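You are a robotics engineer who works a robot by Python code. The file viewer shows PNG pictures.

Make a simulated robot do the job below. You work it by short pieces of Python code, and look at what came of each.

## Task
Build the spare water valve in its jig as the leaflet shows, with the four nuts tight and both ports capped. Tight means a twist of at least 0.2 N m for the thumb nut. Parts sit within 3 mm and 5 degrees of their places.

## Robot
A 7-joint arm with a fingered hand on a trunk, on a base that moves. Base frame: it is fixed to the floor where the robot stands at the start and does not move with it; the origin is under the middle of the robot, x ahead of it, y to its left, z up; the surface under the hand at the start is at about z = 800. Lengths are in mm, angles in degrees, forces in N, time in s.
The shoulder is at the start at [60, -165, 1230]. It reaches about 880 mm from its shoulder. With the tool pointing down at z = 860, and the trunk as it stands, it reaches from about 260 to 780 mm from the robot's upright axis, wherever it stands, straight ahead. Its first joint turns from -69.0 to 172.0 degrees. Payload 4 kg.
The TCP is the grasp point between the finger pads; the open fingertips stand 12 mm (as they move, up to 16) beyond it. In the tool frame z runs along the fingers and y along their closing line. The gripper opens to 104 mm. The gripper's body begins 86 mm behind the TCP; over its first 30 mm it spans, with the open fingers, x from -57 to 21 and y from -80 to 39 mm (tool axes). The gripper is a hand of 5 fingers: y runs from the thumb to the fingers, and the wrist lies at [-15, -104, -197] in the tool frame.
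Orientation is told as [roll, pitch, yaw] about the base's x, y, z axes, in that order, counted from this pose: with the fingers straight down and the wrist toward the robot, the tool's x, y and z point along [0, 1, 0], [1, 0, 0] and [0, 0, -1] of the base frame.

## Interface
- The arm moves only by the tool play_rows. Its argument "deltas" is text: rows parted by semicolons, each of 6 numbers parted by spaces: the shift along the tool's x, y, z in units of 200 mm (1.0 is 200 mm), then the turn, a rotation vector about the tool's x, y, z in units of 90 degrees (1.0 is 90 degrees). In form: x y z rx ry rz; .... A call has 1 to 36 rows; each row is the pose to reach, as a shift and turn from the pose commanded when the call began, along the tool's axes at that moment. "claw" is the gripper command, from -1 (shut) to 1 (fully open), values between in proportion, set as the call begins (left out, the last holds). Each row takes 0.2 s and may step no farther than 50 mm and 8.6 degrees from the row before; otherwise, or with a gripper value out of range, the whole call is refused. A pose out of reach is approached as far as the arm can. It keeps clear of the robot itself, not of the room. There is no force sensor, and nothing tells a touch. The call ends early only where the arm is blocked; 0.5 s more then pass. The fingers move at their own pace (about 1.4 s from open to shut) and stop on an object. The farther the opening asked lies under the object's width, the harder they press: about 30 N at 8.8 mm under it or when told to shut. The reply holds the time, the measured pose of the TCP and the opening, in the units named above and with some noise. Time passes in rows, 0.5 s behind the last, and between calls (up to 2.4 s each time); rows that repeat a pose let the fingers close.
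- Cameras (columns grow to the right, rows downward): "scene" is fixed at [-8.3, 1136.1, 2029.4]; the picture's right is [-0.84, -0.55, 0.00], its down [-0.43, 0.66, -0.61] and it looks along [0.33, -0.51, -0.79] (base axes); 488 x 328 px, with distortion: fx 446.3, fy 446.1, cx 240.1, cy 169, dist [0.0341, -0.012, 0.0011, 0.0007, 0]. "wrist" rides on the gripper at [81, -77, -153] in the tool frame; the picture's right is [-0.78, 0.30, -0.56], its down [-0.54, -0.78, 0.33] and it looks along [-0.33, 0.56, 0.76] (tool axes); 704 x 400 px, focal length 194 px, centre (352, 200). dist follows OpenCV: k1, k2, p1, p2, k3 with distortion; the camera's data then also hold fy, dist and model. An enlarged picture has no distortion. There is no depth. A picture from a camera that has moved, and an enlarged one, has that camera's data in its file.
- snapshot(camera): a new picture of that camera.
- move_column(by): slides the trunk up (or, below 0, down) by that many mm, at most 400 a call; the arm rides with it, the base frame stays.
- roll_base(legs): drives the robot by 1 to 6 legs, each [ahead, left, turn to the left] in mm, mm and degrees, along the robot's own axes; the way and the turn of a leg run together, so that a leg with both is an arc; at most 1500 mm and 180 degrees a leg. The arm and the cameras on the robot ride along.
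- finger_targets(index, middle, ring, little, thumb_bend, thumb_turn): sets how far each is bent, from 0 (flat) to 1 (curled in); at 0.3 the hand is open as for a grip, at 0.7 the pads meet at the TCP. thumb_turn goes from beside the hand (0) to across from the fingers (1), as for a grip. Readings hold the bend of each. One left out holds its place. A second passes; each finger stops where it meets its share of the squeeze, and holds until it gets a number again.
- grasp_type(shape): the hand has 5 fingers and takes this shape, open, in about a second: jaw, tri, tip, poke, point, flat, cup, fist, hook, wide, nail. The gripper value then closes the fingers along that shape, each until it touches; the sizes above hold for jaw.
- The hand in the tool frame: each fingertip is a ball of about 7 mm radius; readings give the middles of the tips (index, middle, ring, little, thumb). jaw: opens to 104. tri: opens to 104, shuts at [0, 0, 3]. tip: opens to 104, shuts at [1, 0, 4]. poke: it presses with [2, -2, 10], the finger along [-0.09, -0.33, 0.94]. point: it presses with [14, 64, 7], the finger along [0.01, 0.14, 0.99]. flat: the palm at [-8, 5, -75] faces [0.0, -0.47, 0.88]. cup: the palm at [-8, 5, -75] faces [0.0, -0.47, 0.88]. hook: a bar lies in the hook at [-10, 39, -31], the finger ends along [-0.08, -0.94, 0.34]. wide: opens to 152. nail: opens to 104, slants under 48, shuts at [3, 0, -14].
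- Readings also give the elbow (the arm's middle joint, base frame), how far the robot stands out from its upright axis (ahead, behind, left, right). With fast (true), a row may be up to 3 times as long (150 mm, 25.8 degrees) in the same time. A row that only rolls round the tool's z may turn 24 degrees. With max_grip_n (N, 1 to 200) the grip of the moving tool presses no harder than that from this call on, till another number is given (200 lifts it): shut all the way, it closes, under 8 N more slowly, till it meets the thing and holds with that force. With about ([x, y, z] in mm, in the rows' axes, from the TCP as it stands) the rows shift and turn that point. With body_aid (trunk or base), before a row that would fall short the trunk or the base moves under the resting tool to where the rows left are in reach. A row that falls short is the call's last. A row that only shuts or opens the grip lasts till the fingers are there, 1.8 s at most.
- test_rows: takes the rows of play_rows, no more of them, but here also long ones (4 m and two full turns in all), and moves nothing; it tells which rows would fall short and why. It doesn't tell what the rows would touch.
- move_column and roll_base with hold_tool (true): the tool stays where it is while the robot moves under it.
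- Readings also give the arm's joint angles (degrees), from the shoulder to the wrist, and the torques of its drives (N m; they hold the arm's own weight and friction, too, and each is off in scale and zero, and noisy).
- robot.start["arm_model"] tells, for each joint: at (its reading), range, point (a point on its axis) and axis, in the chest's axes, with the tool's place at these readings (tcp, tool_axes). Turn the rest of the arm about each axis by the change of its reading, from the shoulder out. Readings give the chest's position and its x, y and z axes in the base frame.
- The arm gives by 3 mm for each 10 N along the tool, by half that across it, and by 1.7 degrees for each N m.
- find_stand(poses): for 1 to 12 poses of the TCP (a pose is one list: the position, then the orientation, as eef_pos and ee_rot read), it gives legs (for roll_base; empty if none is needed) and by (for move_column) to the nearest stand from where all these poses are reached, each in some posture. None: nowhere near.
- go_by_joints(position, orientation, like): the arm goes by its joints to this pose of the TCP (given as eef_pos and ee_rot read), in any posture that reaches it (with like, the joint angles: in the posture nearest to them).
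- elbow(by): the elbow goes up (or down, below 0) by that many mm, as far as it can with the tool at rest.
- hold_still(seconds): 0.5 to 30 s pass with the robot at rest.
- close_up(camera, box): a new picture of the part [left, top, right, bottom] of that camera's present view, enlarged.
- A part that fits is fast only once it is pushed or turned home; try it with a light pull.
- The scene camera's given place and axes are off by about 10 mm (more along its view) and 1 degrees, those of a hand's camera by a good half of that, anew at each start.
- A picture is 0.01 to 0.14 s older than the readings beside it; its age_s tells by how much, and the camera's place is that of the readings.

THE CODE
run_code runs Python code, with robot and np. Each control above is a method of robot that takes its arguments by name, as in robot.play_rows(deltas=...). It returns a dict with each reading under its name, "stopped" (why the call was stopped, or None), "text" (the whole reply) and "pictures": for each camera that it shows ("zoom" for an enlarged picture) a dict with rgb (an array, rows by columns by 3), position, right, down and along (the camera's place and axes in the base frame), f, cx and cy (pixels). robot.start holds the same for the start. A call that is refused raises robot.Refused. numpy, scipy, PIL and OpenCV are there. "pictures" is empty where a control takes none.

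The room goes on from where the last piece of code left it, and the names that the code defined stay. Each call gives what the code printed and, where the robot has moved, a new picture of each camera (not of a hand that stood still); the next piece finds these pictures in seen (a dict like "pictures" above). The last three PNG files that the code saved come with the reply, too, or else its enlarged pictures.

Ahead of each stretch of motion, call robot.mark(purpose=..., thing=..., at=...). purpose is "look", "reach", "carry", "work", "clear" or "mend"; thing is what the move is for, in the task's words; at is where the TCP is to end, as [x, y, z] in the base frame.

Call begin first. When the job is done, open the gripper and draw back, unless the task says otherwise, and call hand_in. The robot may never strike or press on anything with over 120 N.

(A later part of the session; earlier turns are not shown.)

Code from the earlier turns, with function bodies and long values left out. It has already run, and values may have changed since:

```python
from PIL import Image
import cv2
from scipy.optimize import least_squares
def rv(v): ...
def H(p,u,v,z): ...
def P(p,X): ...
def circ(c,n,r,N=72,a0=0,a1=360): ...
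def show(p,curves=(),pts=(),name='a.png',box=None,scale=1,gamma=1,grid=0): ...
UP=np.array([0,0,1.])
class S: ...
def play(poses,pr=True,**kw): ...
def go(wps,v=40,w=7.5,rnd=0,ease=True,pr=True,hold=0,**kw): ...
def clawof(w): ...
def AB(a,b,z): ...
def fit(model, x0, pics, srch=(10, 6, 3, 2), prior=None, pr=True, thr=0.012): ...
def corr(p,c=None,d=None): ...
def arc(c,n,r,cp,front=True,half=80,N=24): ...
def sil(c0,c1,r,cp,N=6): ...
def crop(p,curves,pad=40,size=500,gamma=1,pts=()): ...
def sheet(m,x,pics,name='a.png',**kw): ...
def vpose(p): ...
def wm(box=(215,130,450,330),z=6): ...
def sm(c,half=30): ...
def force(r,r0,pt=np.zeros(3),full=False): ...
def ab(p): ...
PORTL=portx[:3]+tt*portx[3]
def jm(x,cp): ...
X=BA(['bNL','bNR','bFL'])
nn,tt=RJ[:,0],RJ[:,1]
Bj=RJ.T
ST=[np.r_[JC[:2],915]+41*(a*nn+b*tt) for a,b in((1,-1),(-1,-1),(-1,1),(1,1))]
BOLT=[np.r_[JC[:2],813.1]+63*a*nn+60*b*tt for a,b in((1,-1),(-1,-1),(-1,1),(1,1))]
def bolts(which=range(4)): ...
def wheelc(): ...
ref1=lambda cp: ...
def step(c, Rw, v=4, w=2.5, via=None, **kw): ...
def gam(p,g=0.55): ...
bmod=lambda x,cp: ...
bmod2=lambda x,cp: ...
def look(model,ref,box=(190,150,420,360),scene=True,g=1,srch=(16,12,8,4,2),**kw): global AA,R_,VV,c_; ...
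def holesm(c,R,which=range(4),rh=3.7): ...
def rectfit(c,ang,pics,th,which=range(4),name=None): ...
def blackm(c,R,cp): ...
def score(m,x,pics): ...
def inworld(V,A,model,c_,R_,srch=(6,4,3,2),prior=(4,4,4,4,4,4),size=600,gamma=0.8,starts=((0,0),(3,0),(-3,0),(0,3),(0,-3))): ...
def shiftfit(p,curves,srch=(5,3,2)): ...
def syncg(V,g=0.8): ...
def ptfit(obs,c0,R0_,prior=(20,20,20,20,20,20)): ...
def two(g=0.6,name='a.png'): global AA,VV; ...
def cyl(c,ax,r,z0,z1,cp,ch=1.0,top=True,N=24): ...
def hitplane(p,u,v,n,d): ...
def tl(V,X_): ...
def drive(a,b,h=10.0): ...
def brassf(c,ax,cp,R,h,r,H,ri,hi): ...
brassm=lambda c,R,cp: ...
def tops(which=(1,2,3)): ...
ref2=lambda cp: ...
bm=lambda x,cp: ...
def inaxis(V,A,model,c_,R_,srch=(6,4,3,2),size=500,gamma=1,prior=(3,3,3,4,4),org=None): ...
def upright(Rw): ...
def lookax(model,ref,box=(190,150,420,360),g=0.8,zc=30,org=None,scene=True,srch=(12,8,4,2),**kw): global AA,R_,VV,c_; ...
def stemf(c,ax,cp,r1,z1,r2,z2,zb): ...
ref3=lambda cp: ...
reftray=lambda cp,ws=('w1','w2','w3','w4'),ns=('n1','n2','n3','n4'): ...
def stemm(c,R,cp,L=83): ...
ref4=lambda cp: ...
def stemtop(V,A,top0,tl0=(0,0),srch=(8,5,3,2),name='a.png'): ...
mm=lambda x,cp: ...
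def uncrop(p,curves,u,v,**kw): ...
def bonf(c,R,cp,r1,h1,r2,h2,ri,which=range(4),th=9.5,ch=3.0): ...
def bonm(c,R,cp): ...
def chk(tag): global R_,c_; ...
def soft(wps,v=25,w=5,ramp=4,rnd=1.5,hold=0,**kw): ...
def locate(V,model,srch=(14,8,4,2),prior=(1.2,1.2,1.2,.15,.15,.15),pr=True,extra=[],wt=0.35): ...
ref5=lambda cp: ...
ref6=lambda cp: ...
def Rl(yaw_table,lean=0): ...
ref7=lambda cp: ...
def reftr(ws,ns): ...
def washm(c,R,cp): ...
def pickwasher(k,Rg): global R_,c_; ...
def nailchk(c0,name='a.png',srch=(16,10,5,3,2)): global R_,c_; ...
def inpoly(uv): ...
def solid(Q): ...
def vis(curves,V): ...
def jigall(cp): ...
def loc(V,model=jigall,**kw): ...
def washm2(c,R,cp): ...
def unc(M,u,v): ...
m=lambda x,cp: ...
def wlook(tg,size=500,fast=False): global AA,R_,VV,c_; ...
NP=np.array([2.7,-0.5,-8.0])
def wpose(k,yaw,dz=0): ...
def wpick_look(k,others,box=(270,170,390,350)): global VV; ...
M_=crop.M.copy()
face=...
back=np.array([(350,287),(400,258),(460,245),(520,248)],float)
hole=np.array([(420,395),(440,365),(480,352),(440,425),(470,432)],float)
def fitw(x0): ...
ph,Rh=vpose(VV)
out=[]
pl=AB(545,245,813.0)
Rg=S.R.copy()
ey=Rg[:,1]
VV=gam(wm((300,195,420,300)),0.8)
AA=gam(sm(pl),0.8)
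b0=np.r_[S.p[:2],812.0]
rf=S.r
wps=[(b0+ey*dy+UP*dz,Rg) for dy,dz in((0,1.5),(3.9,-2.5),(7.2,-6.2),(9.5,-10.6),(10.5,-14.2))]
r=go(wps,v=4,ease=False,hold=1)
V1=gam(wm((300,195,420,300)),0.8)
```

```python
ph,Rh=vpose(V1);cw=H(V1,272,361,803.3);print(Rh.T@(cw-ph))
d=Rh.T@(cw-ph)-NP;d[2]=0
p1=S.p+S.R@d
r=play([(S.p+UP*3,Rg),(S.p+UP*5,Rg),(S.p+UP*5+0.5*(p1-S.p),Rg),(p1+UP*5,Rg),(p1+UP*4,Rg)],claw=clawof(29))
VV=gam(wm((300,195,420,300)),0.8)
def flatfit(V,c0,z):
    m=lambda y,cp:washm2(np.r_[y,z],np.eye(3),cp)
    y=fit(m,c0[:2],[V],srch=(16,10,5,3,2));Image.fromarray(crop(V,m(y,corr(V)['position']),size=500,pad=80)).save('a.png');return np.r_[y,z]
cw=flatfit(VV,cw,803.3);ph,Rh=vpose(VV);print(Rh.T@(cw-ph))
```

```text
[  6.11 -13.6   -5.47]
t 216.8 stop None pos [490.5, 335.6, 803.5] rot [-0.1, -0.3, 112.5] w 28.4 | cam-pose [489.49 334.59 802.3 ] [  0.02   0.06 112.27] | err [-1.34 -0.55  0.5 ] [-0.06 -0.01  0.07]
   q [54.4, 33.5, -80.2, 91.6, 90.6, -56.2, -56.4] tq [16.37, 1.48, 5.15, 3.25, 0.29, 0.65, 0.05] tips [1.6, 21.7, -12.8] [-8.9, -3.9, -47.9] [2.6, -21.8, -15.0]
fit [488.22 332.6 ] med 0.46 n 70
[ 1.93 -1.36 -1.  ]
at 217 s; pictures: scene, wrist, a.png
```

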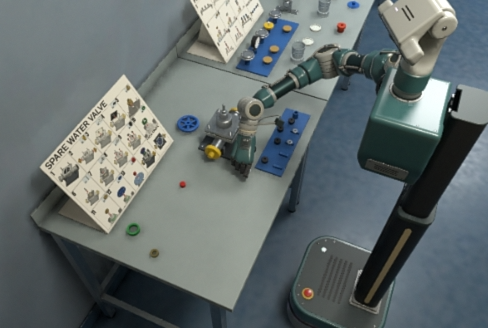

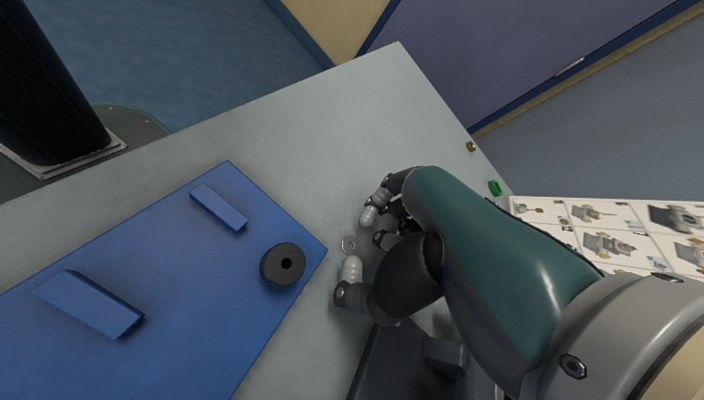

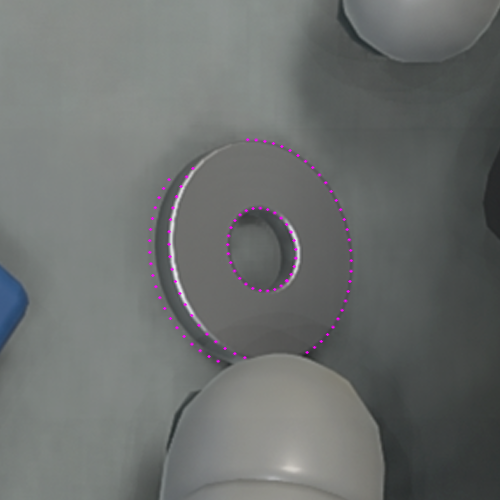

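```python
for l in S.log[-21:-14]: print(l[0].get('time_s'),l[0]['eef_pos'],l[2],l[0]['gripper_width'],l[0]['fingertips'][0],l[0]['fingertips'][4])
rf=S.r
p1=S.p+S.R@np.array([-0.5,-0.5,0]);p1[2]=794.3
robot.mark(purpose='reach',thing='washer',at=[float(v) for v in p1])
r=go([(p1+UP*2,Rg),(p1,Rg)],v=3,ease=False,hold=1);print(Bj@force(r,rf))
VV=gam(wm((300,195,420,300)),0.8);cw=flatfit(VV,cw,803.3);ph,Rh=vpose(VV);print(Rh.T@(cw-ph))
```

```text
183.9 [475.9, 418.4, 820.8] [475.13 421.52 818.38] 29.9 [-0.5, 19.7, 2.0] [0.3, -22.4, 2.6]
185.8 [473.5, 421.4, 852.1] [473.03 420.41 849.8 ] 30.8 [-0.3, 22.7, 3.8] [0.3, -22.4, 2.6]
186.7 [473.2, 421.0, 851.7] [473.03 420.41 849.8 ] 89.8 [0.1, 58.1, 2.3] [0.5, -58.4, 0.6]
189.0 [473.6, 421.5, 806.9] [475.38 420.31 808.  ] 28.4 [2.2, 21.3, -14.1] [3.1, -21.5, -15.0]
190.3 [477.1, 416.3, 795.3] [476.51 416.5  794.3 ] 28.4 [2.2, 21.3, -14.1] [3.1, -21.5, -15.0]
192.9 [477.0, 416.5, 795.7] [476.51 416.5  794.3 ] 11.9 [3.1, 12.6, -12.8] [2.7, -15.4, -15.5]
193.7 [474.4, 418.0, 812.4] [476.51 416.5  810.3 ] 11.8 [3.1, 12.6, -12.8] [2.7, -15.4, -15.5]
t 217.7 stop None pos [492.0, 334.7, 794.3] rot [-0.1, -0.3, 112.5] w 28.4 | cam-pose [492.   333.99 794.14] [  0.03  -0.07 112.29] | err [ 0.52 -0.87 -0.16] [0.05 0.05 0.09]
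   q [53.6, 33.0, -80.2, 90.0, 90.7, -55.8, -57.8] tq [16.72, 0.96, 4.95, 2.9, 0.29, 0.56, 0.03] tips [1.8, 21.6, -14.2] [-8.9, -3.9, -47.9] [2.4, -22.1, -15.6]
[-0.09 -0.2  -0.28]
fit [489.47 333.47] med 0.57 n 66
[ 2.55  0.49 -9.16]
at 218 s; pictures: scene, wrist, a.png
```

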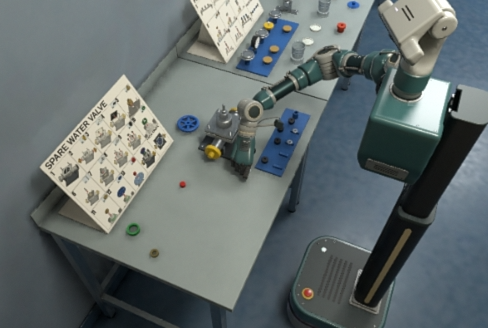

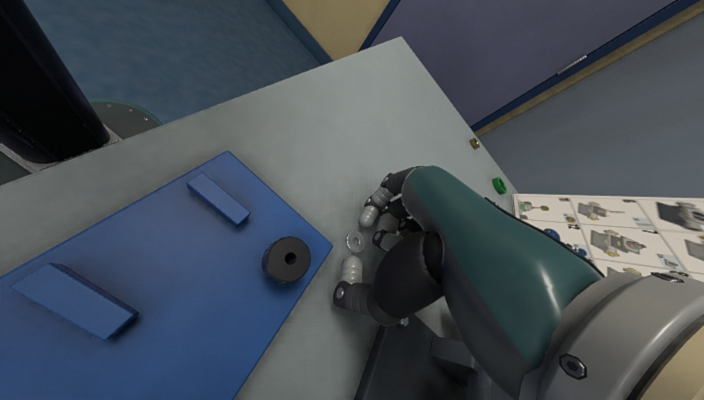

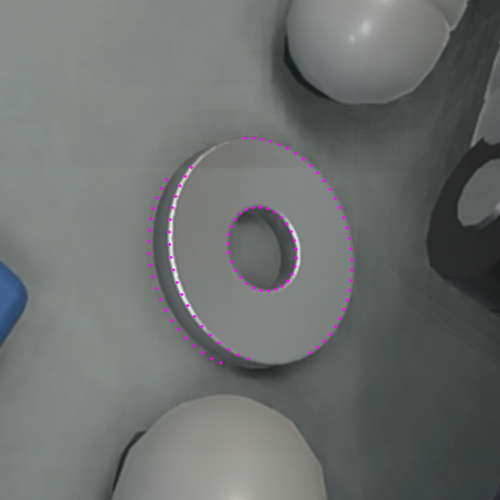

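```python
r=play([(S.p,S.R)]*6,claw=-1,max_grip_n=5)
if r['gripper_width']>8:
    robot.mark(purpose='carry',thing='washer',at=[float(v) for v in ST[3]-UP*10])
    p1=S.p.copy();r=play([(p1+UP*z,S.R) for z in (5,13,21)])
Image.fromarray(nailchk(np.array([2.9,-1.2,-7.5]))).save('a.png')
```

```text
t 220.1 stop None pos [491.6, 334.4, 794.8] rot [-0.1, -0.2, 112.4] w 11.1 | cam-pose [489.88 334.89 794.19] [ -0.01  -0.06 112.25] | err [-1.6   0.02 -0.11] [0.06 0.01 0.05]
   q [53.6, 33.1, -80.2, 90.2, 90.6, -55.8, -57.7] tq [16.57, 0.66, 5.0, 2.92, 0.28, 0.53, 0.03] tips [3.1, 12.6, -12.6] [-9.2, -3.7, -55.9] [2.8, -14.1, -14.7]
t 221.1 stop None pos [491.0, 334.9, 814.9] rot [-0.2, -0.2, 112.4] w 11.0 | cam-pose [490.37 334.74 814.62] [ -0.06  -0.03 112.34] | err [-1.11 -0.12 -0.68] [ 0.05 -0.04  0.14]
   q [55.9, 34.3, -80.7, 92.9, 91.4, -56.5, -55.5] tq [17.51, 1.15, 5.48, 3.04, 0.39, 0.53, 0.05] tips [3.1, 12.6, -12.6] [-9.5, -3.7, -56.6] [2.8, -14.1, -14.7]
fit [ 3.75 -0.75 -7.04  1.18  1.    0.  ] med 0.21 n 51
in hand [ 3.75 -0.75 -7.04] tilt [0.48 1.47]
at 221 s; pictures: scene, wrist, a.png
```

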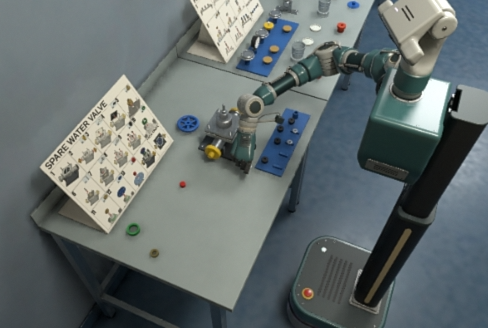

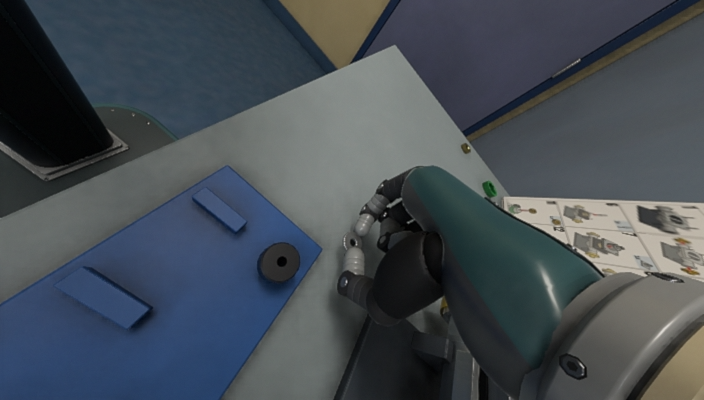

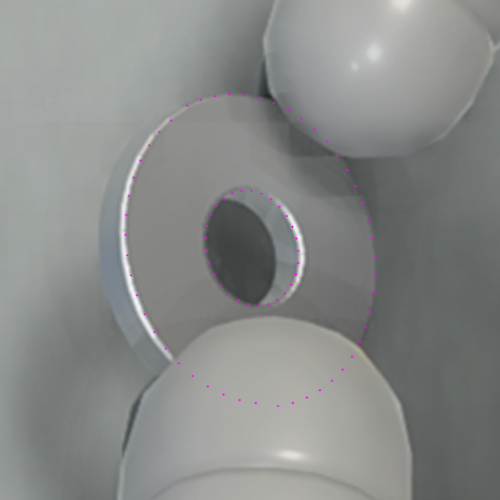

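```python
c_=np.array([3.4,-0.9,-7.3]);R_=S.R.T.copy()
def overstud(i,yaw,dz): R=Rl(yaw);return (ST[i]-R@c_+UP*dz,R)
pf,Rf=overstud(3,128,10)
wps=[(AB(560,243,900),Rl(106)),(AB(640,235,985),Rl(118)),(pf+UP*50+tt*8,Rf),(pf,Rf)]
r=soft(wps,v=32,w=6,ramp=3,rnd=1.2,hold=1)
c=wlook(ST[3])
```

```text
t 225.0 stop None pos [666.5, 323.0, 918.8] rot [0.1, -0.2, 138.3] w 10.5 | cam-pose [666.26 322.16 917.7 ] [  0.19  -0.13 138.07] | err [-1.03  1.11  0.  ] [-0.06  0.22 -0.13]
   q [75.1, 8.4, -72.4, 31.4, 104.7, -96.1, -106.4] tq [23.71, -1.28, 3.29, 1.52, 0.49, 0.01, 0.0] tips [3.7, 12.4, -12.5] [-8.9, -3.6, -53.4] [2.7, -16.0, -14.6]
locate [ 0.24  0.39  0.8  -0.05  0.07  0.01] med 0.33 n 102
score 0.37 top [-0.06  2.    8.52] bottom [-0.08  2.18  5.52] tilt [ 0.3  -3.32] in hand [ 2.83 -0.87 -5.01] arm err [-0.51  1.62  0.8 ]
at 225 s; pictures: scene, wrist, b.png, a.png
```

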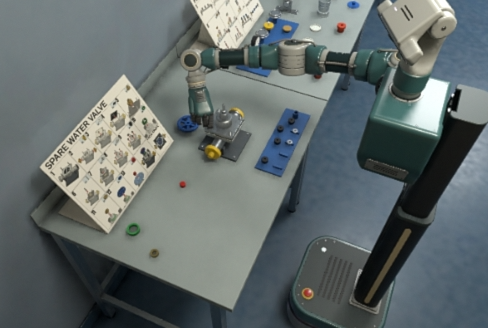

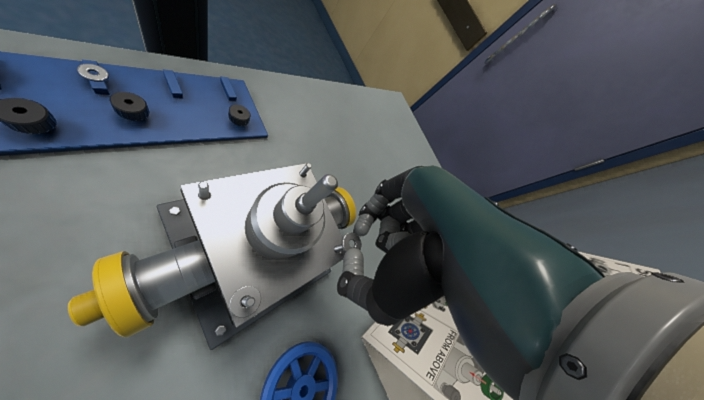

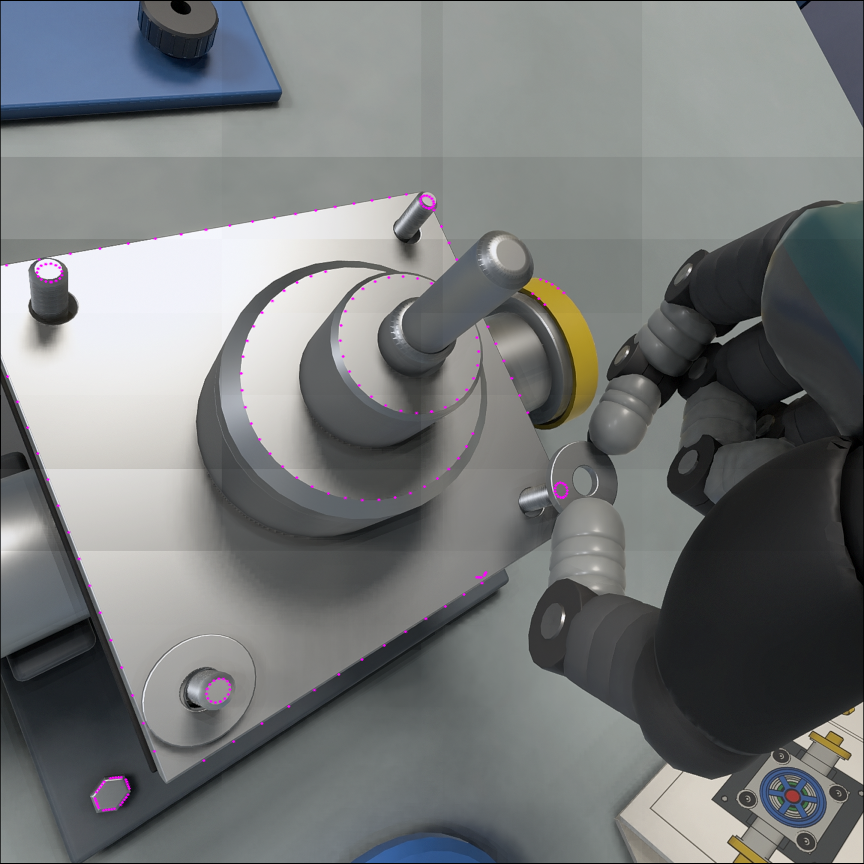

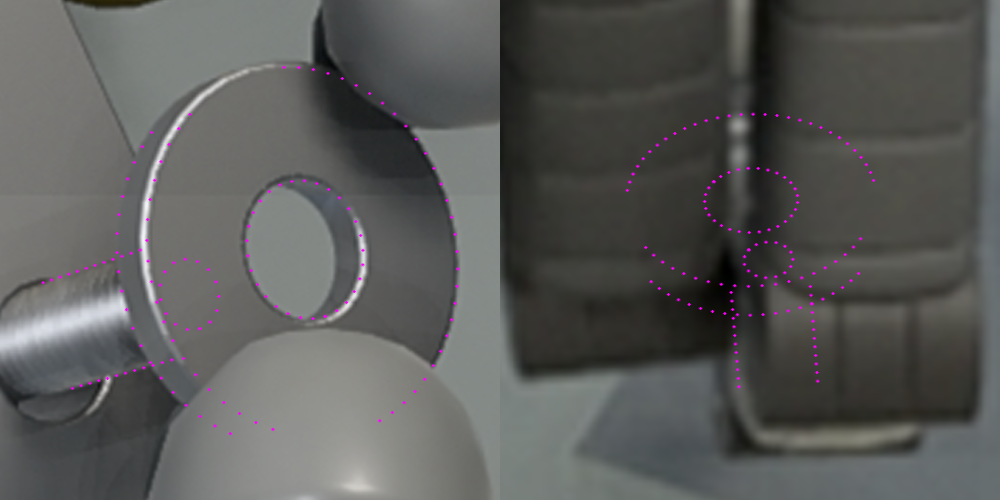

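```python
def washm2(c,R,cp):
    ez=R[:,2];return [arc(c,ez,9.4,cp,False,80,30),arc(c,ez,9.2,cp,True,60,20),arc(c-ez*2.5,ez,9.4,cp,True,55,20),circ(c,ez,3.5,30)]
def wlook(tg,size=500,scene=True,zin=None,new=True):
    global c_,R_,VV,AA
    if new:
        VV=gam(wm((190,110,430,350)),0.8);AA=gam(sm(tg),0.8)
        cv=loc(VV);show(VV,cv+[circ(tg,UP,1.85,16)],name='b.png',scale=0.6)
    p,R=vpose(VV);res=[];pics=[VV,AA] if scene else [VV]
    cp=corr(VV)['position'];c00=p+R@c_
    if zin is not None:
        u=c00-cp;c00=cp+u*((zin-(R.T@(cp-p))[2])/(R.T@u)[2])
    for dt in ((0,0),(8,0),(-8,0),(0,8),(0,-8)):
      for dz in ((0,2,-2) if zin is None else (0,)):
        Ra=rv([dt[0],dt[1],0])@R@R_;c0=c00+UP*dz
        m=lambda x,cp:washm2(x[:3],rv([x[3],x[4],0])@Ra,cp)
        x=fit(m,np.r_[c0,0,0],pics,srch=(9,5,3,2),prior=(2,2,2 if zin is None else 0.05,10,10),pr=False);res.append((score(m,x,pics),x,Ra))
    sc,x,Ra=max(res,key=lambda r:r[0]);Rw=rv([x[3],x[4],0])@Ra;c=x[:3]
    m=lambda x,cp:washm2(c,Rw,cp)+[circ(tg,UP,1.85,16)]+sil(tg-UP*16,tg-UP*1,3,cp,12)
    sheet(m,x,[VV,AA],'a.png',size=size,pad=15)
    c_=R.T@(c-p);R_=R.T@Rw
    print('score',round(sc,2),'top',Bj@(c-tg),'bottom',Bj@(c-2.6*Rw[:,2]-tg),'tilt',np.degrees(Bj@Rw[:,2])[:2],'in hand',c_,'arm err',Bj@(p-S.p));return c
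c=wlook(ST[3],scene=False,zin=-6.9,new=False)
d=ST[3]+UP*4.3-c
r=go([(S.p+d*[1,1,0.5],S.R),(S.p+d,S.R)],v=3,hold=1,ease=False)
c=wlook(ST[3],scene=False,zin=-6.9)
```

```text
score 0.54 top [-0.34  0.61 10.41] bottom [-0.39  0.73  7.82] tilt [ 1.07 -2.66] in hand [ 3.91 -1.79 -6.9 ] arm err [-0.51  1.62  0.8 ]
t 226.2 stop None pos [667.1, 321.2, 912.8] rot [0.1, -0.2, 138.3] w 10.5 | cam-pose [667.46 322.15 911.02] [  0.21  -0.09 138.08] | err [-0.27  1.64 -0.57] [-0.1   0.21 -0.12]
   q [74.7, 7.9, -72.3, 30.0, 104.4, -96.0, -107.5] tq [23.43, -0.41, 3.11, 1.95, 0.47, 0.0, 0.03] tips [3.7, 12.4, -12.5] [-8.9, -3.6, -53.4] [2.7, -16.0, -14.6]
locate [-0.02 -1.13  1.15 -0.05  0.08  0.03] med 0.4 n 104
score 0.53 top [ 0.26 -1.24  4.08] bottom [ 0.29 -1.06  1.49] tilt [-0.74 -4.02] in hand [ 4.07 -1.9  -6.9 ] arm err [-0.2   0.56  0.58]
at 226 s; pictures: scene, wrist, b.png, a.png
```

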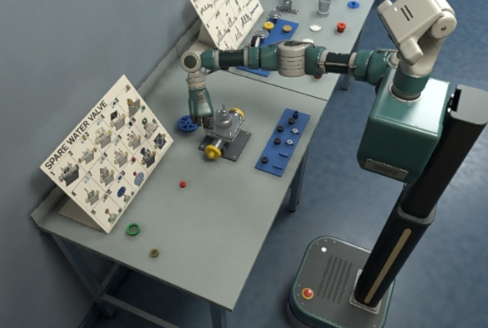

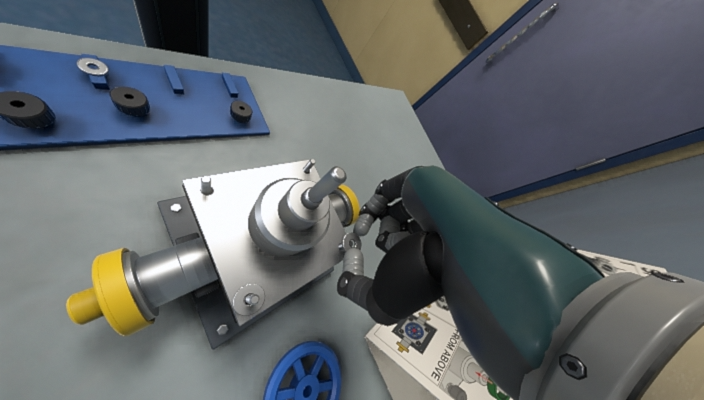

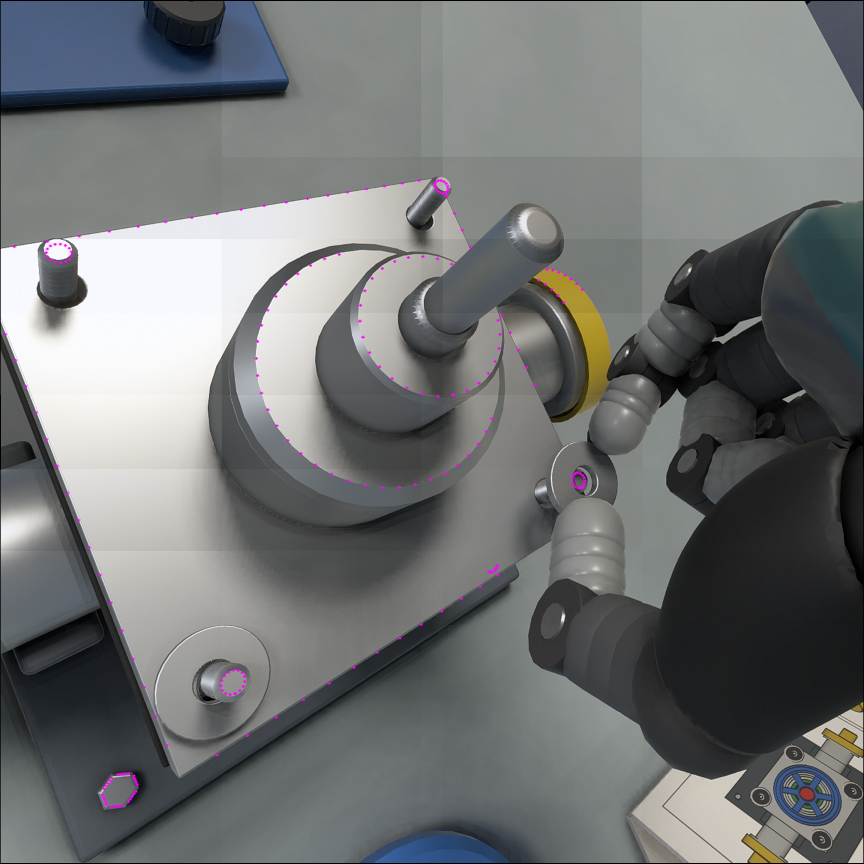

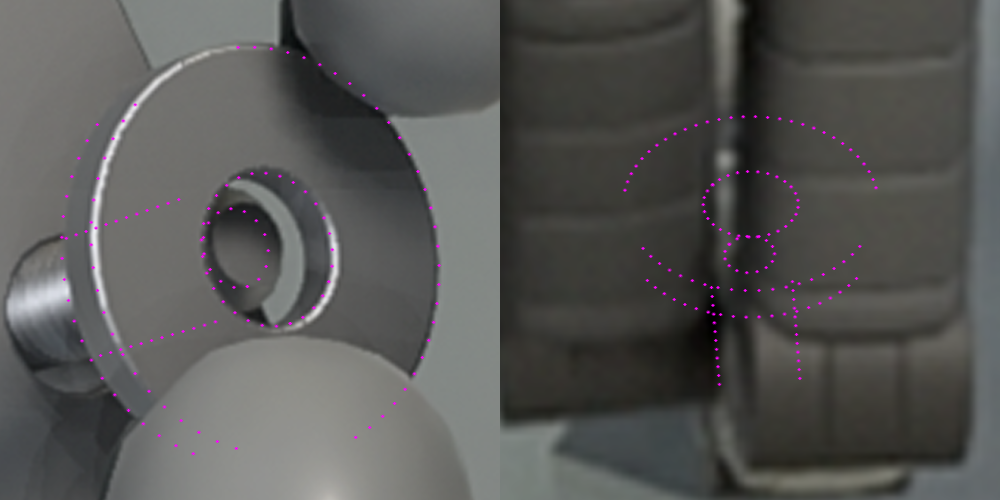

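```python
rf=S.r
p1=S.p-0.2*nn+0.9*tt-UP*0.5
r=go([(p1,S.R),(p1-UP*2.7,S.R)],v=1.4,hold=1,ease=False);print(Bj@force(r,rf))
c=wlook(ST[3],scene=False,zin=-6.9)
```

```text
t 227.3 stop None pos [666.7, 321.5, 907.5] rot [0.1, -0.2, 138.3] w 10.6 | cam-pose [666.38 322.16 908.13] [  0.24  -0.13 138.06] | err [-0.99  0.8  -0.26] [-0.1   0.26 -0.14]
   q [74.6, 7.2, -72.4, 28.7, 104.2, -95.9, -108.3] tq [23.51, -0.21, 3.1, 1.91, 0.44, 0.07, 0.06] tips [3.7, 12.4, -12.5] [-8.9, -3.6, -53.4] [2.7, -16.0, -14.6]
[ 0.27 -0.1   0.01]
locate [ 1.4   0.23  0.12 -0.06  0.02  0.03] med 0.39 n 102
score 0.53 top [0.63 0.26 0.17] bottom [ 0.48  0.31 -2.43] tilt [ 3.19 -1.1 ] in hand [ 4.11 -1.61 -6.9 ] arm err [ 0.58  0.95 -0.13]
at 227 s; pictures: scene, wrist, b.png, a.png
```

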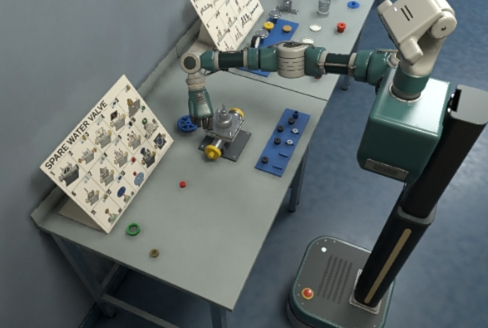

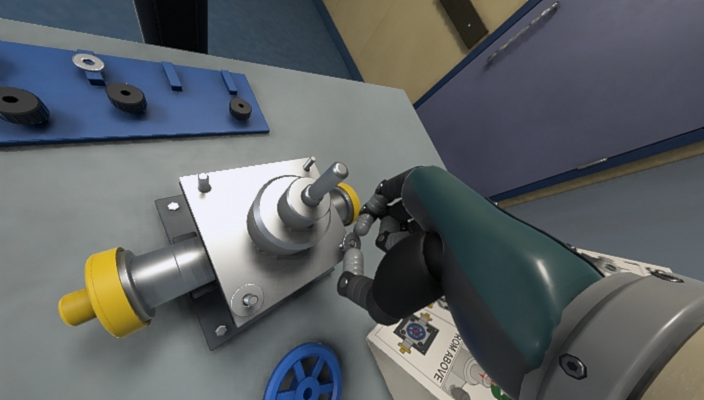

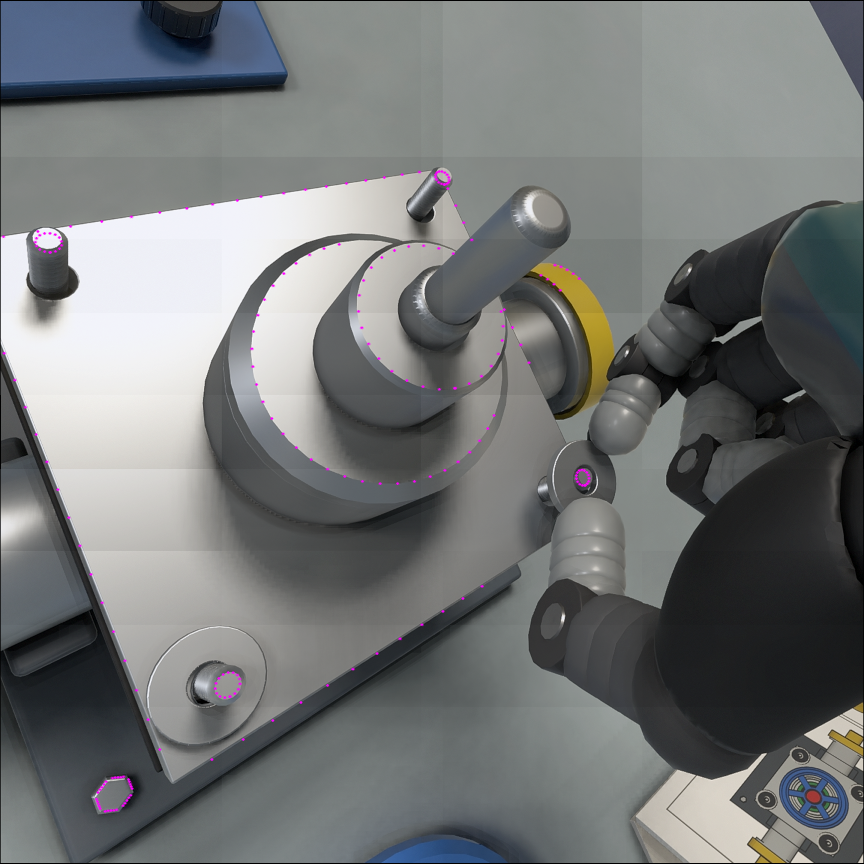

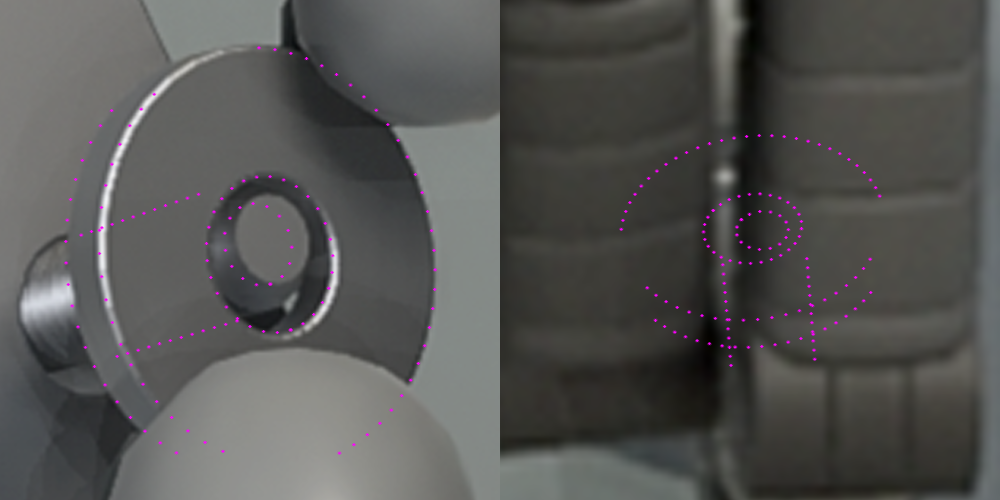

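```python
r=go([(S.p-UP*7-0.3*nn,S.R)],v=2.5,ease=False)
robot.mark(purpose='clear',thing='washer',at=[float(v) for v in S.p+UP*100])
r=play([(S.p,S.R)],claw=clawof(29))
VV=gam(wm((300,195,420,300)),0.8);Image.fromarray(VV['rgb']).save('a.png')
```

```text
t 228.3 stop None pos [665.4, 321.8, 901.8] rot [0.1, -0.3, 138.2] w 10.6 | cam-pose [666.75 320.54 900.99] [  0.15  -0.08 138.15] | err [-0.32 -0.76 -0.4 ] [-0.06  0.16 -0.05]
   q [74.1, 7.1, -72.3, 28.4, 103.9, -95.5, -108.8] tq [23.13, -0.02, 2.52, 1.12, 0.16, -0.18, 0.01] tips [3.7, 12.4, -12.5] [-8.9, -3.6, -53.4] [2.7, -16.0, -14.6]
t 229.8 stop None pos [665.5, 320.4, 902.3] rot [0.1, -0.2, 138.2] w 30.0 | cam-pose [667.42 319.38 901.81] [  0.22  -0.16 138.08] | err [ 0.34 -1.93  0.43] [-0.05  0.26 -0.12]
   q [74.1, 7.1, -72.3, 28.3, 103.9, -95.5, -108.8] tq [23.94, -1.17, 2.88, 1.82, 0.46, -0.04, 0.03] tips [1.9, 21.5, -14.0] [-9.1, -4.0, -47.8] [1.8, -23.3, -14.4]
at 230 s; pictures: scene, wrist, a.png
```

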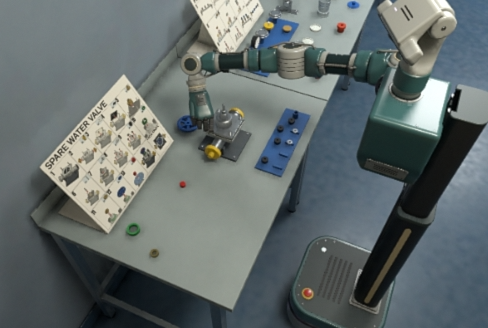

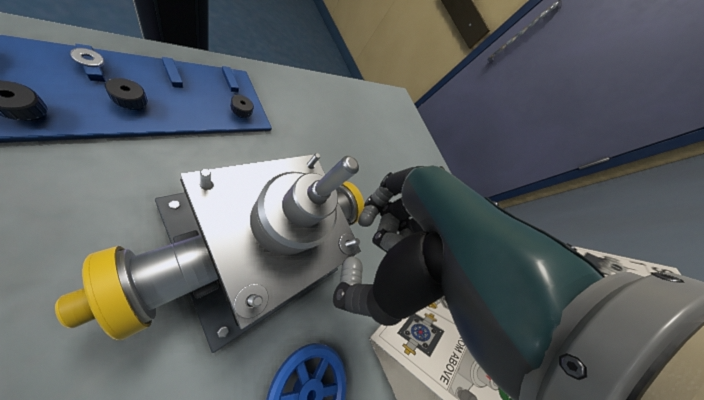

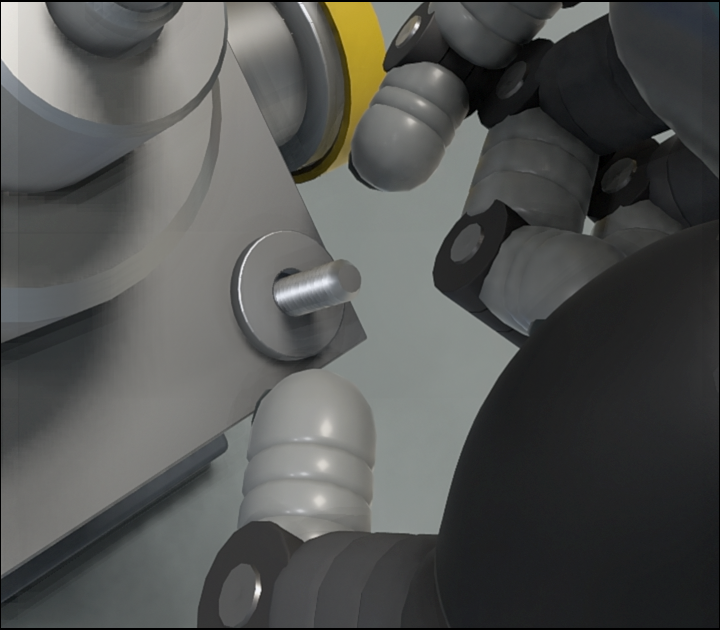

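```python
NP=np.array([2.9,-0.5,-10.0])
pg,Rg=wpose('w2',77);p0=S.p.copy()
wps=[(p0+UP*45,S.R),(p0+UP*108-nn*15,Rl(122)),(p0+UP*108-nn*110-tt*45,Rl(104)),(pg+UP*75+nn*15+tt*8,Rl(80)),(pg+UP*12,Rg)]
robot.mark(purpose='reach',thing='washer',at=[float(v) for v in pg])
r=soft(wps,v=40,w=7.5,ramp=3,rnd=1.0,hold=1)
wpick_look('w2',['w1'])
```

```text
t 233.8 stop None pos [431.5, 153.2, 820.8] rot [0.1, -0.1, 87.4] w 30.0 | cam-pose [432.21 153.59 821.56] [ 0.22 -0.12 87.19] | err [-0.72  0.71  0.17] [ 0.13  0.21 -0.01]
   q [45.0, 70.2, -80.1, 118.4, 85.0, -37.4, -40.7] tq [10.79, 5.79, 4.71, 2.58, 0.24, 0.69, -0.01] tips [1.9, 21.5, -14.0] [-9.1, -2.7, -47.6] [1.8, -23.3, -14.4]
locate [ 0.85 -0.56 -0.92  0.02  0.   -0.02] med 0.14 n 84
washer in tool [ 3.01 -0.66  1.26] arm err [ 0.15  0.12 -0.75]
at 234 s; pictures: scene, wrist, b.png
```

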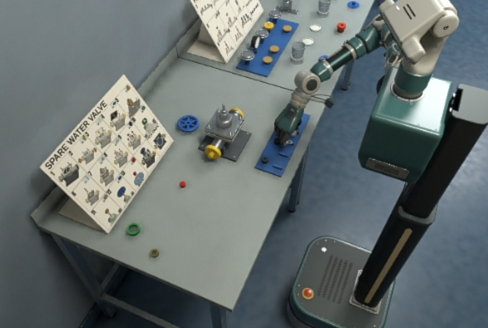

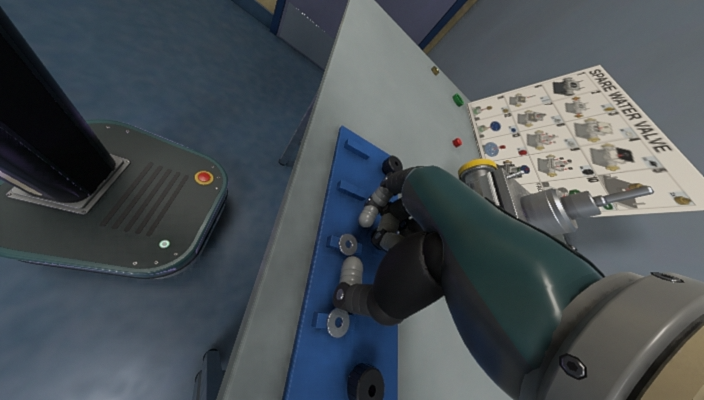

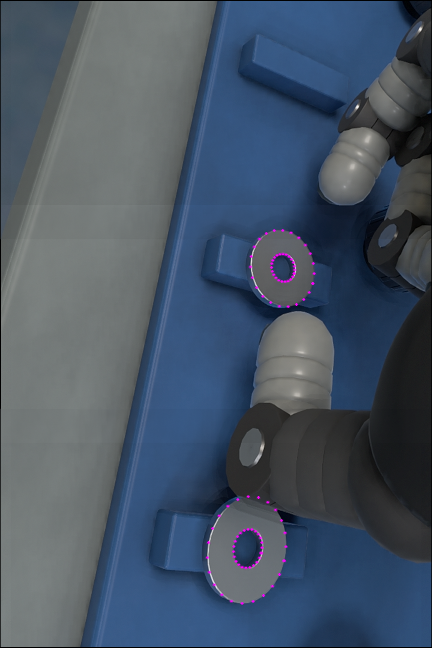

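```python
r=go([(S.p-UP*11.5,Rg)],v=5,hold=1)
ph,Rh=wpick_look('w2',['w1'])
```

```text
t 234.9 stop None pos [433.7, 152.2, 810.4] rot [0.1, -0.1, 87.4] w 30.0 | cam-pose [432.36 152.17 809.31] [ 0.3  -0.1  87.22] | err [-0.58 -0.71 -0.58] [0.11 0.29 0.02]
   q [44.0, 69.3, -80.5, 116.8, 84.7, -36.5, -41.7] tq [9.88, 6.71, 4.46, 3.12, 0.18, 0.82, 0.04] tips [1.9, 21.5, -14.0] [-9.1, -2.7, -47.6] [1.8, -23.3, -14.4]
locate [ 1.33  0.92 -0.29 -0.    0.    0.  ] med 0.15 n 86
washer in tool [  3.7   -0.73 -10.35] arm err [ 0.78  0.07 -0.87]
at 235 s; pictures: scene, wrist, b.png
```

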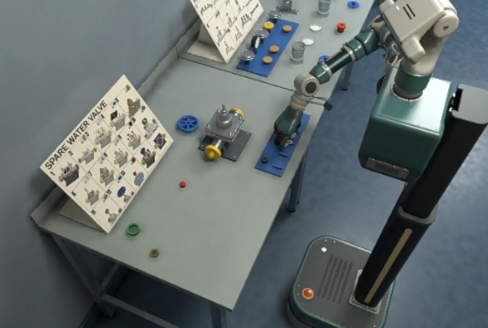

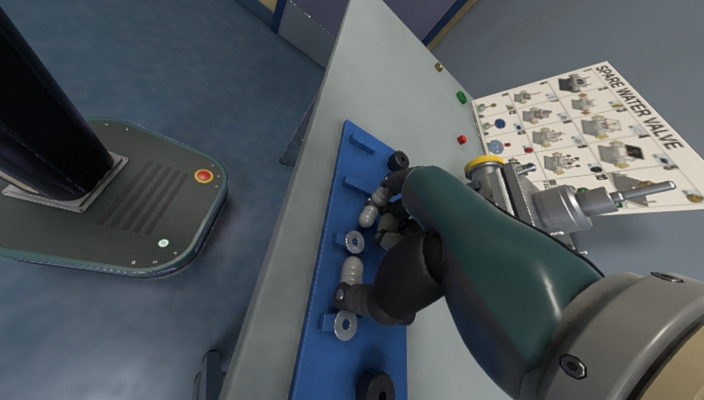

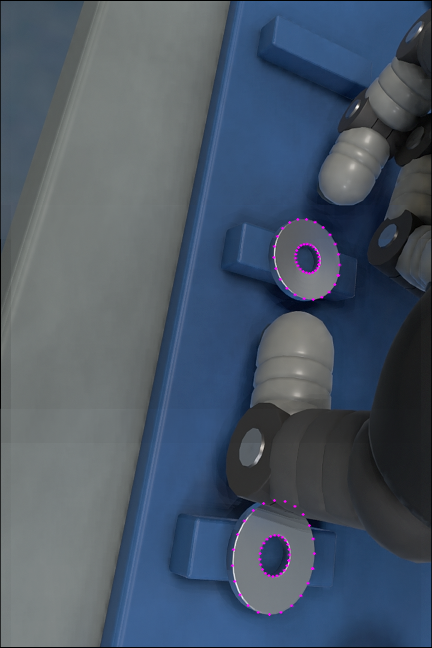

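```python
p1=S.p+UP*0.7+S.R[:,0]*0.4
r=play([(p1,S.R)]*6,claw=-1,max_grip_n=5)
if r['gripper_width']>8:
    robot.mark(purpose='carry',thing='washer',at=[float(v) for v in ST[1]-UP*10])
    r=play([(p1+UP*z,S.R) for z in (5,13,21)])
Image.fromarray(nailchk(np.array([2.9,-1.2,-8.5]))).save('a.png')
```

```text
t 237.3 stop None pos [433.4, 151.3, 811.1] rot [0.1, -0.1, 87.4] w 11.7 | cam-pose [433.78 153.   809.6 ] [ 0.19 -0.12 87.2 ] | err [ 1.25  0.09 -0.99] [ 0.13  0.18 -0.  ]
   q [44.0, 69.4, -80.4, 116.9, 84.8, -36.5, -41.6] tq [9.46, 6.1, 3.89, 2.42, 0.13, 0.62, 0.02] tips [4.0, 12.0, -12.8] [-8.8, -2.5, -57.0] [2.3, -15.3, -15.8]
t 238.3 stop None pos [433.1, 152.2, 830.9] rot [0.2, -0.1, 87.3] w 11.6 | cam-pose [432.49 153.12 830.42] [ 0.18 -0.05 87.21] | err [-0.05  0.21 -1.17] [0.06 0.17 0.01]
   q [45.4, 70.9, -79.2, 119.3, 85.5, -38.5, -40.3] tq [10.72, 6.58, 4.61, 2.75, 0.25, 0.68, -0.02] tips [3.6, 12.8, -12.9] [-7.5, -1.9, -57.5] [2.3, -15.3, -15.8]
fit [ 4.17 -0.45 -8.31  2.98 -0.6  -0.  ] med 0.32 n 61
in hand [ 4.17 -0.45 -8.31] tilt [-0.46  3.01]
at 238 s; pictures: scene, wrist, a.png
```

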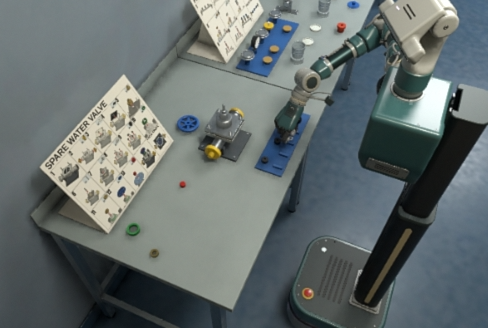

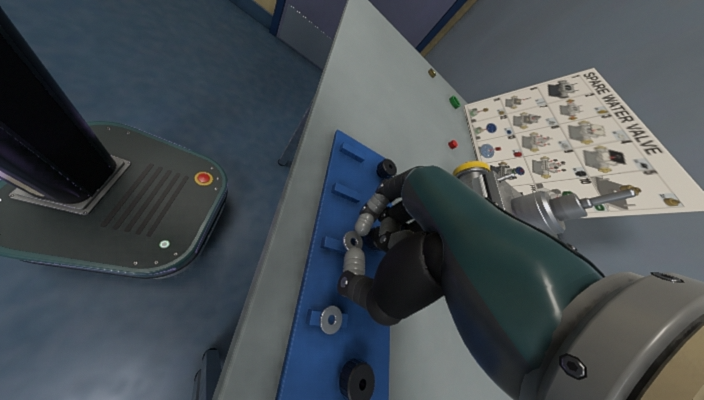

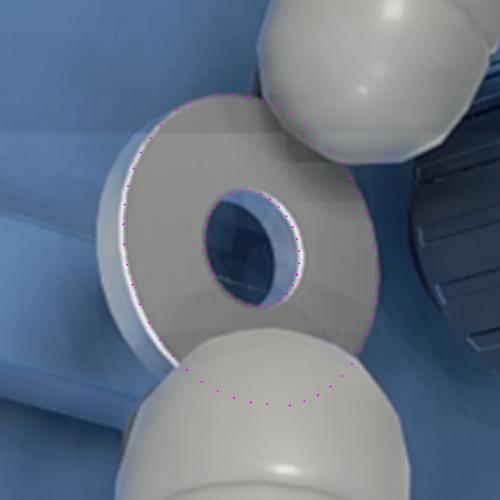

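```python
c_=np.array([3.9,-0.7,-7.9]);R_=S.R.T.copy()
pf,Rf=overstud(1,-12,9)
wps=[(AB(480,80,890),Rl(56)),(AB(590,104,952),Rl(-6)),(pf+UP*24,Rf),(pf,Rf)]
r=soft(wps,v=30,w=7.5,ramp=3,rnd=1.2,hold=1)
c=wlook(ST[1])
```

```text
t 242.0 stop None pos [599.3, 220.5, 917.1] rot [0.1, -0.1, -1.5] w 11.6 | cam-pose [599.8  219.87 916.98] [ 0.27  0.03 -1.62] | err [-0.28  1.1   0.88] [0.27 0.02 0.18]
   q [53.7, 43.6, -67.3, 114.7, 29.2, -87.0, 74.5] tq [15.65, 2.25, 5.13, 2.38, -0.58, 0.47, 0.06] tips [3.6, 12.8, -12.9] [-7.5, -1.9, -57.5] [2.3, -15.3, -15.8]
locate [ 0.47  0.23 -0.64 -0.07 -0.05  0.  ] med 0.28 n 169
score 0.46 top [-0.02  3.11 11.63] bottom [-0.14  3.09  9.03] tilt [2.8  0.37] in hand [  5.64  -1.49 -10.28] arm err [0.42 1.28 0.23]
at 242 s; pictures: scene, wrist, b.png, a.png
```

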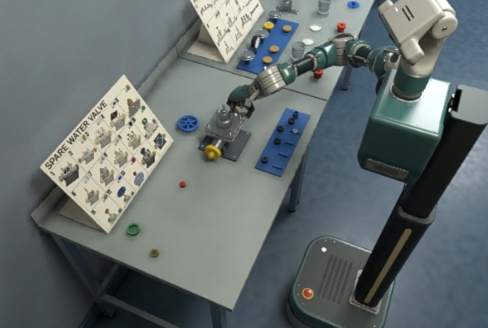

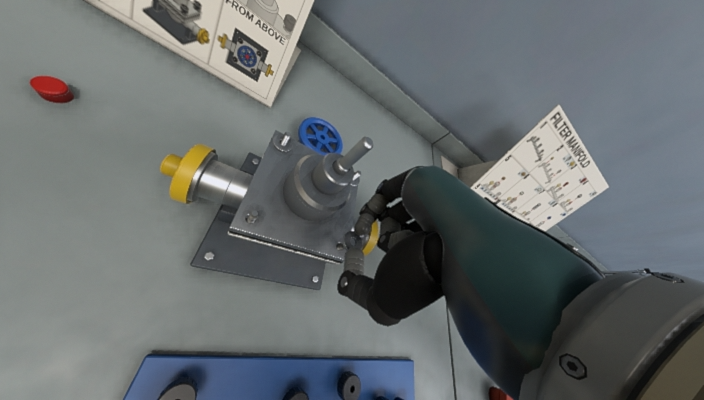

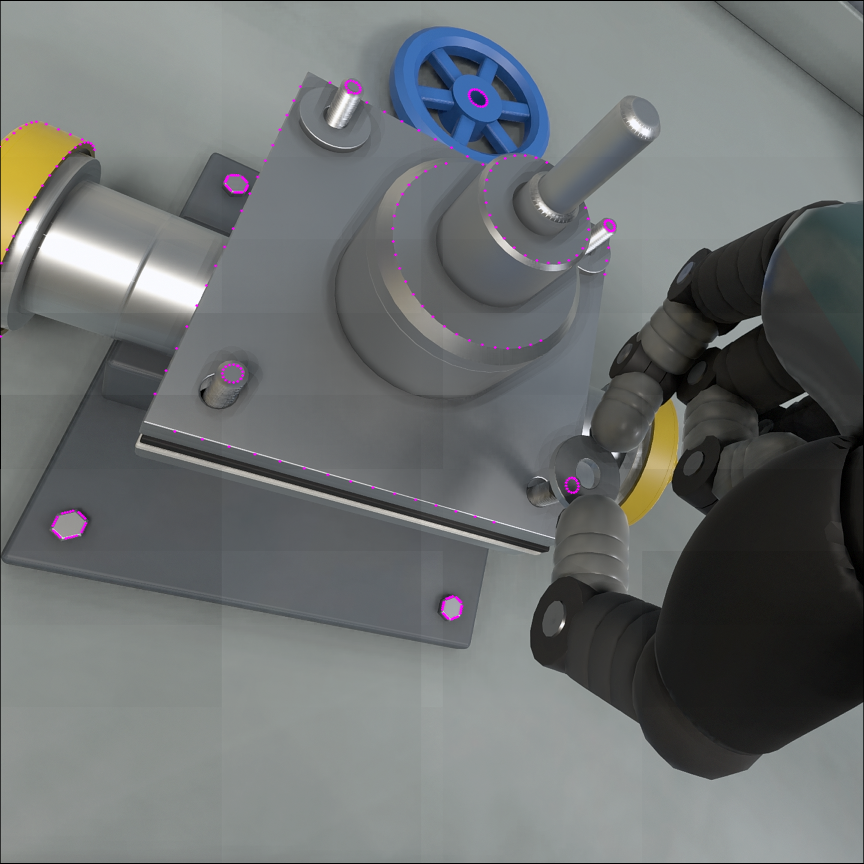

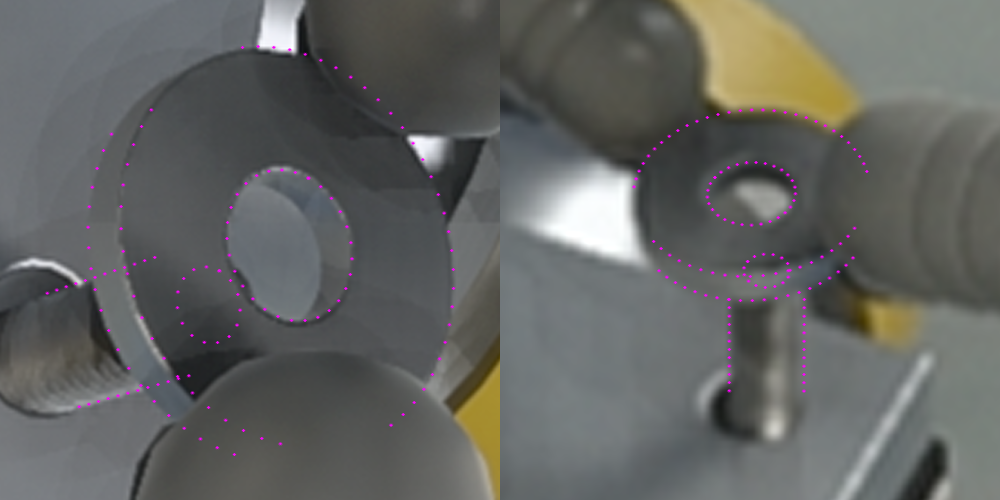

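```python
c=wlook(ST[1],scene=True,zin=-9.4,new=False)
d=ST[1]+UP*4.3-c
r=go([(S.p+d*[1,1,0.5],S.R),(S.p+d,S.R)],v=3,hold=1,ease=False)
c=wlook(ST[1],zin=-9.4)
```

```text
score 0.43 top [ 0.29  2.57 10.75] bottom [0.15 2.53 8.16] tilt [3.16 0.87] in hand [ 5.17 -1.07 -9.41] arm err [0.42 1.28 0.23]
t 243.4 stop None pos [599.9, 217.7, 910.7] rot [0.1, -0.1, -1.5] w 11.6 | cam-pose [600.45 218.46 910.85] [ 0.24  0.   -1.65] | err [0.2  2.28 1.21] [ 0.24 -0.01  0.15]
   q [53.1, 43.9, -67.4, 114.4, 28.7, -86.1, 74.4] tq [15.49, 2.96, 5.23, 2.75, -0.47, 0.41, 0.01] tips [3.6, 12.8, -12.9] [-7.5, -1.9, -57.5] [2.3, -15.3, -15.8]
locate [ 0.38 -1.02 -0.07 -0.03 -0.07  0.04] med 0.23 n 156
score 0.38 top [ 0.4  -0.03  5.2 ] bottom [ 0.21 -0.11  2.61] tilt [4.16 1.73] in hand [ 5.29 -1.06 -9.4 ] arm err [0.79 1.13 1.14]
at 243 s; pictures: scene, wrist, b.png, a.png
```

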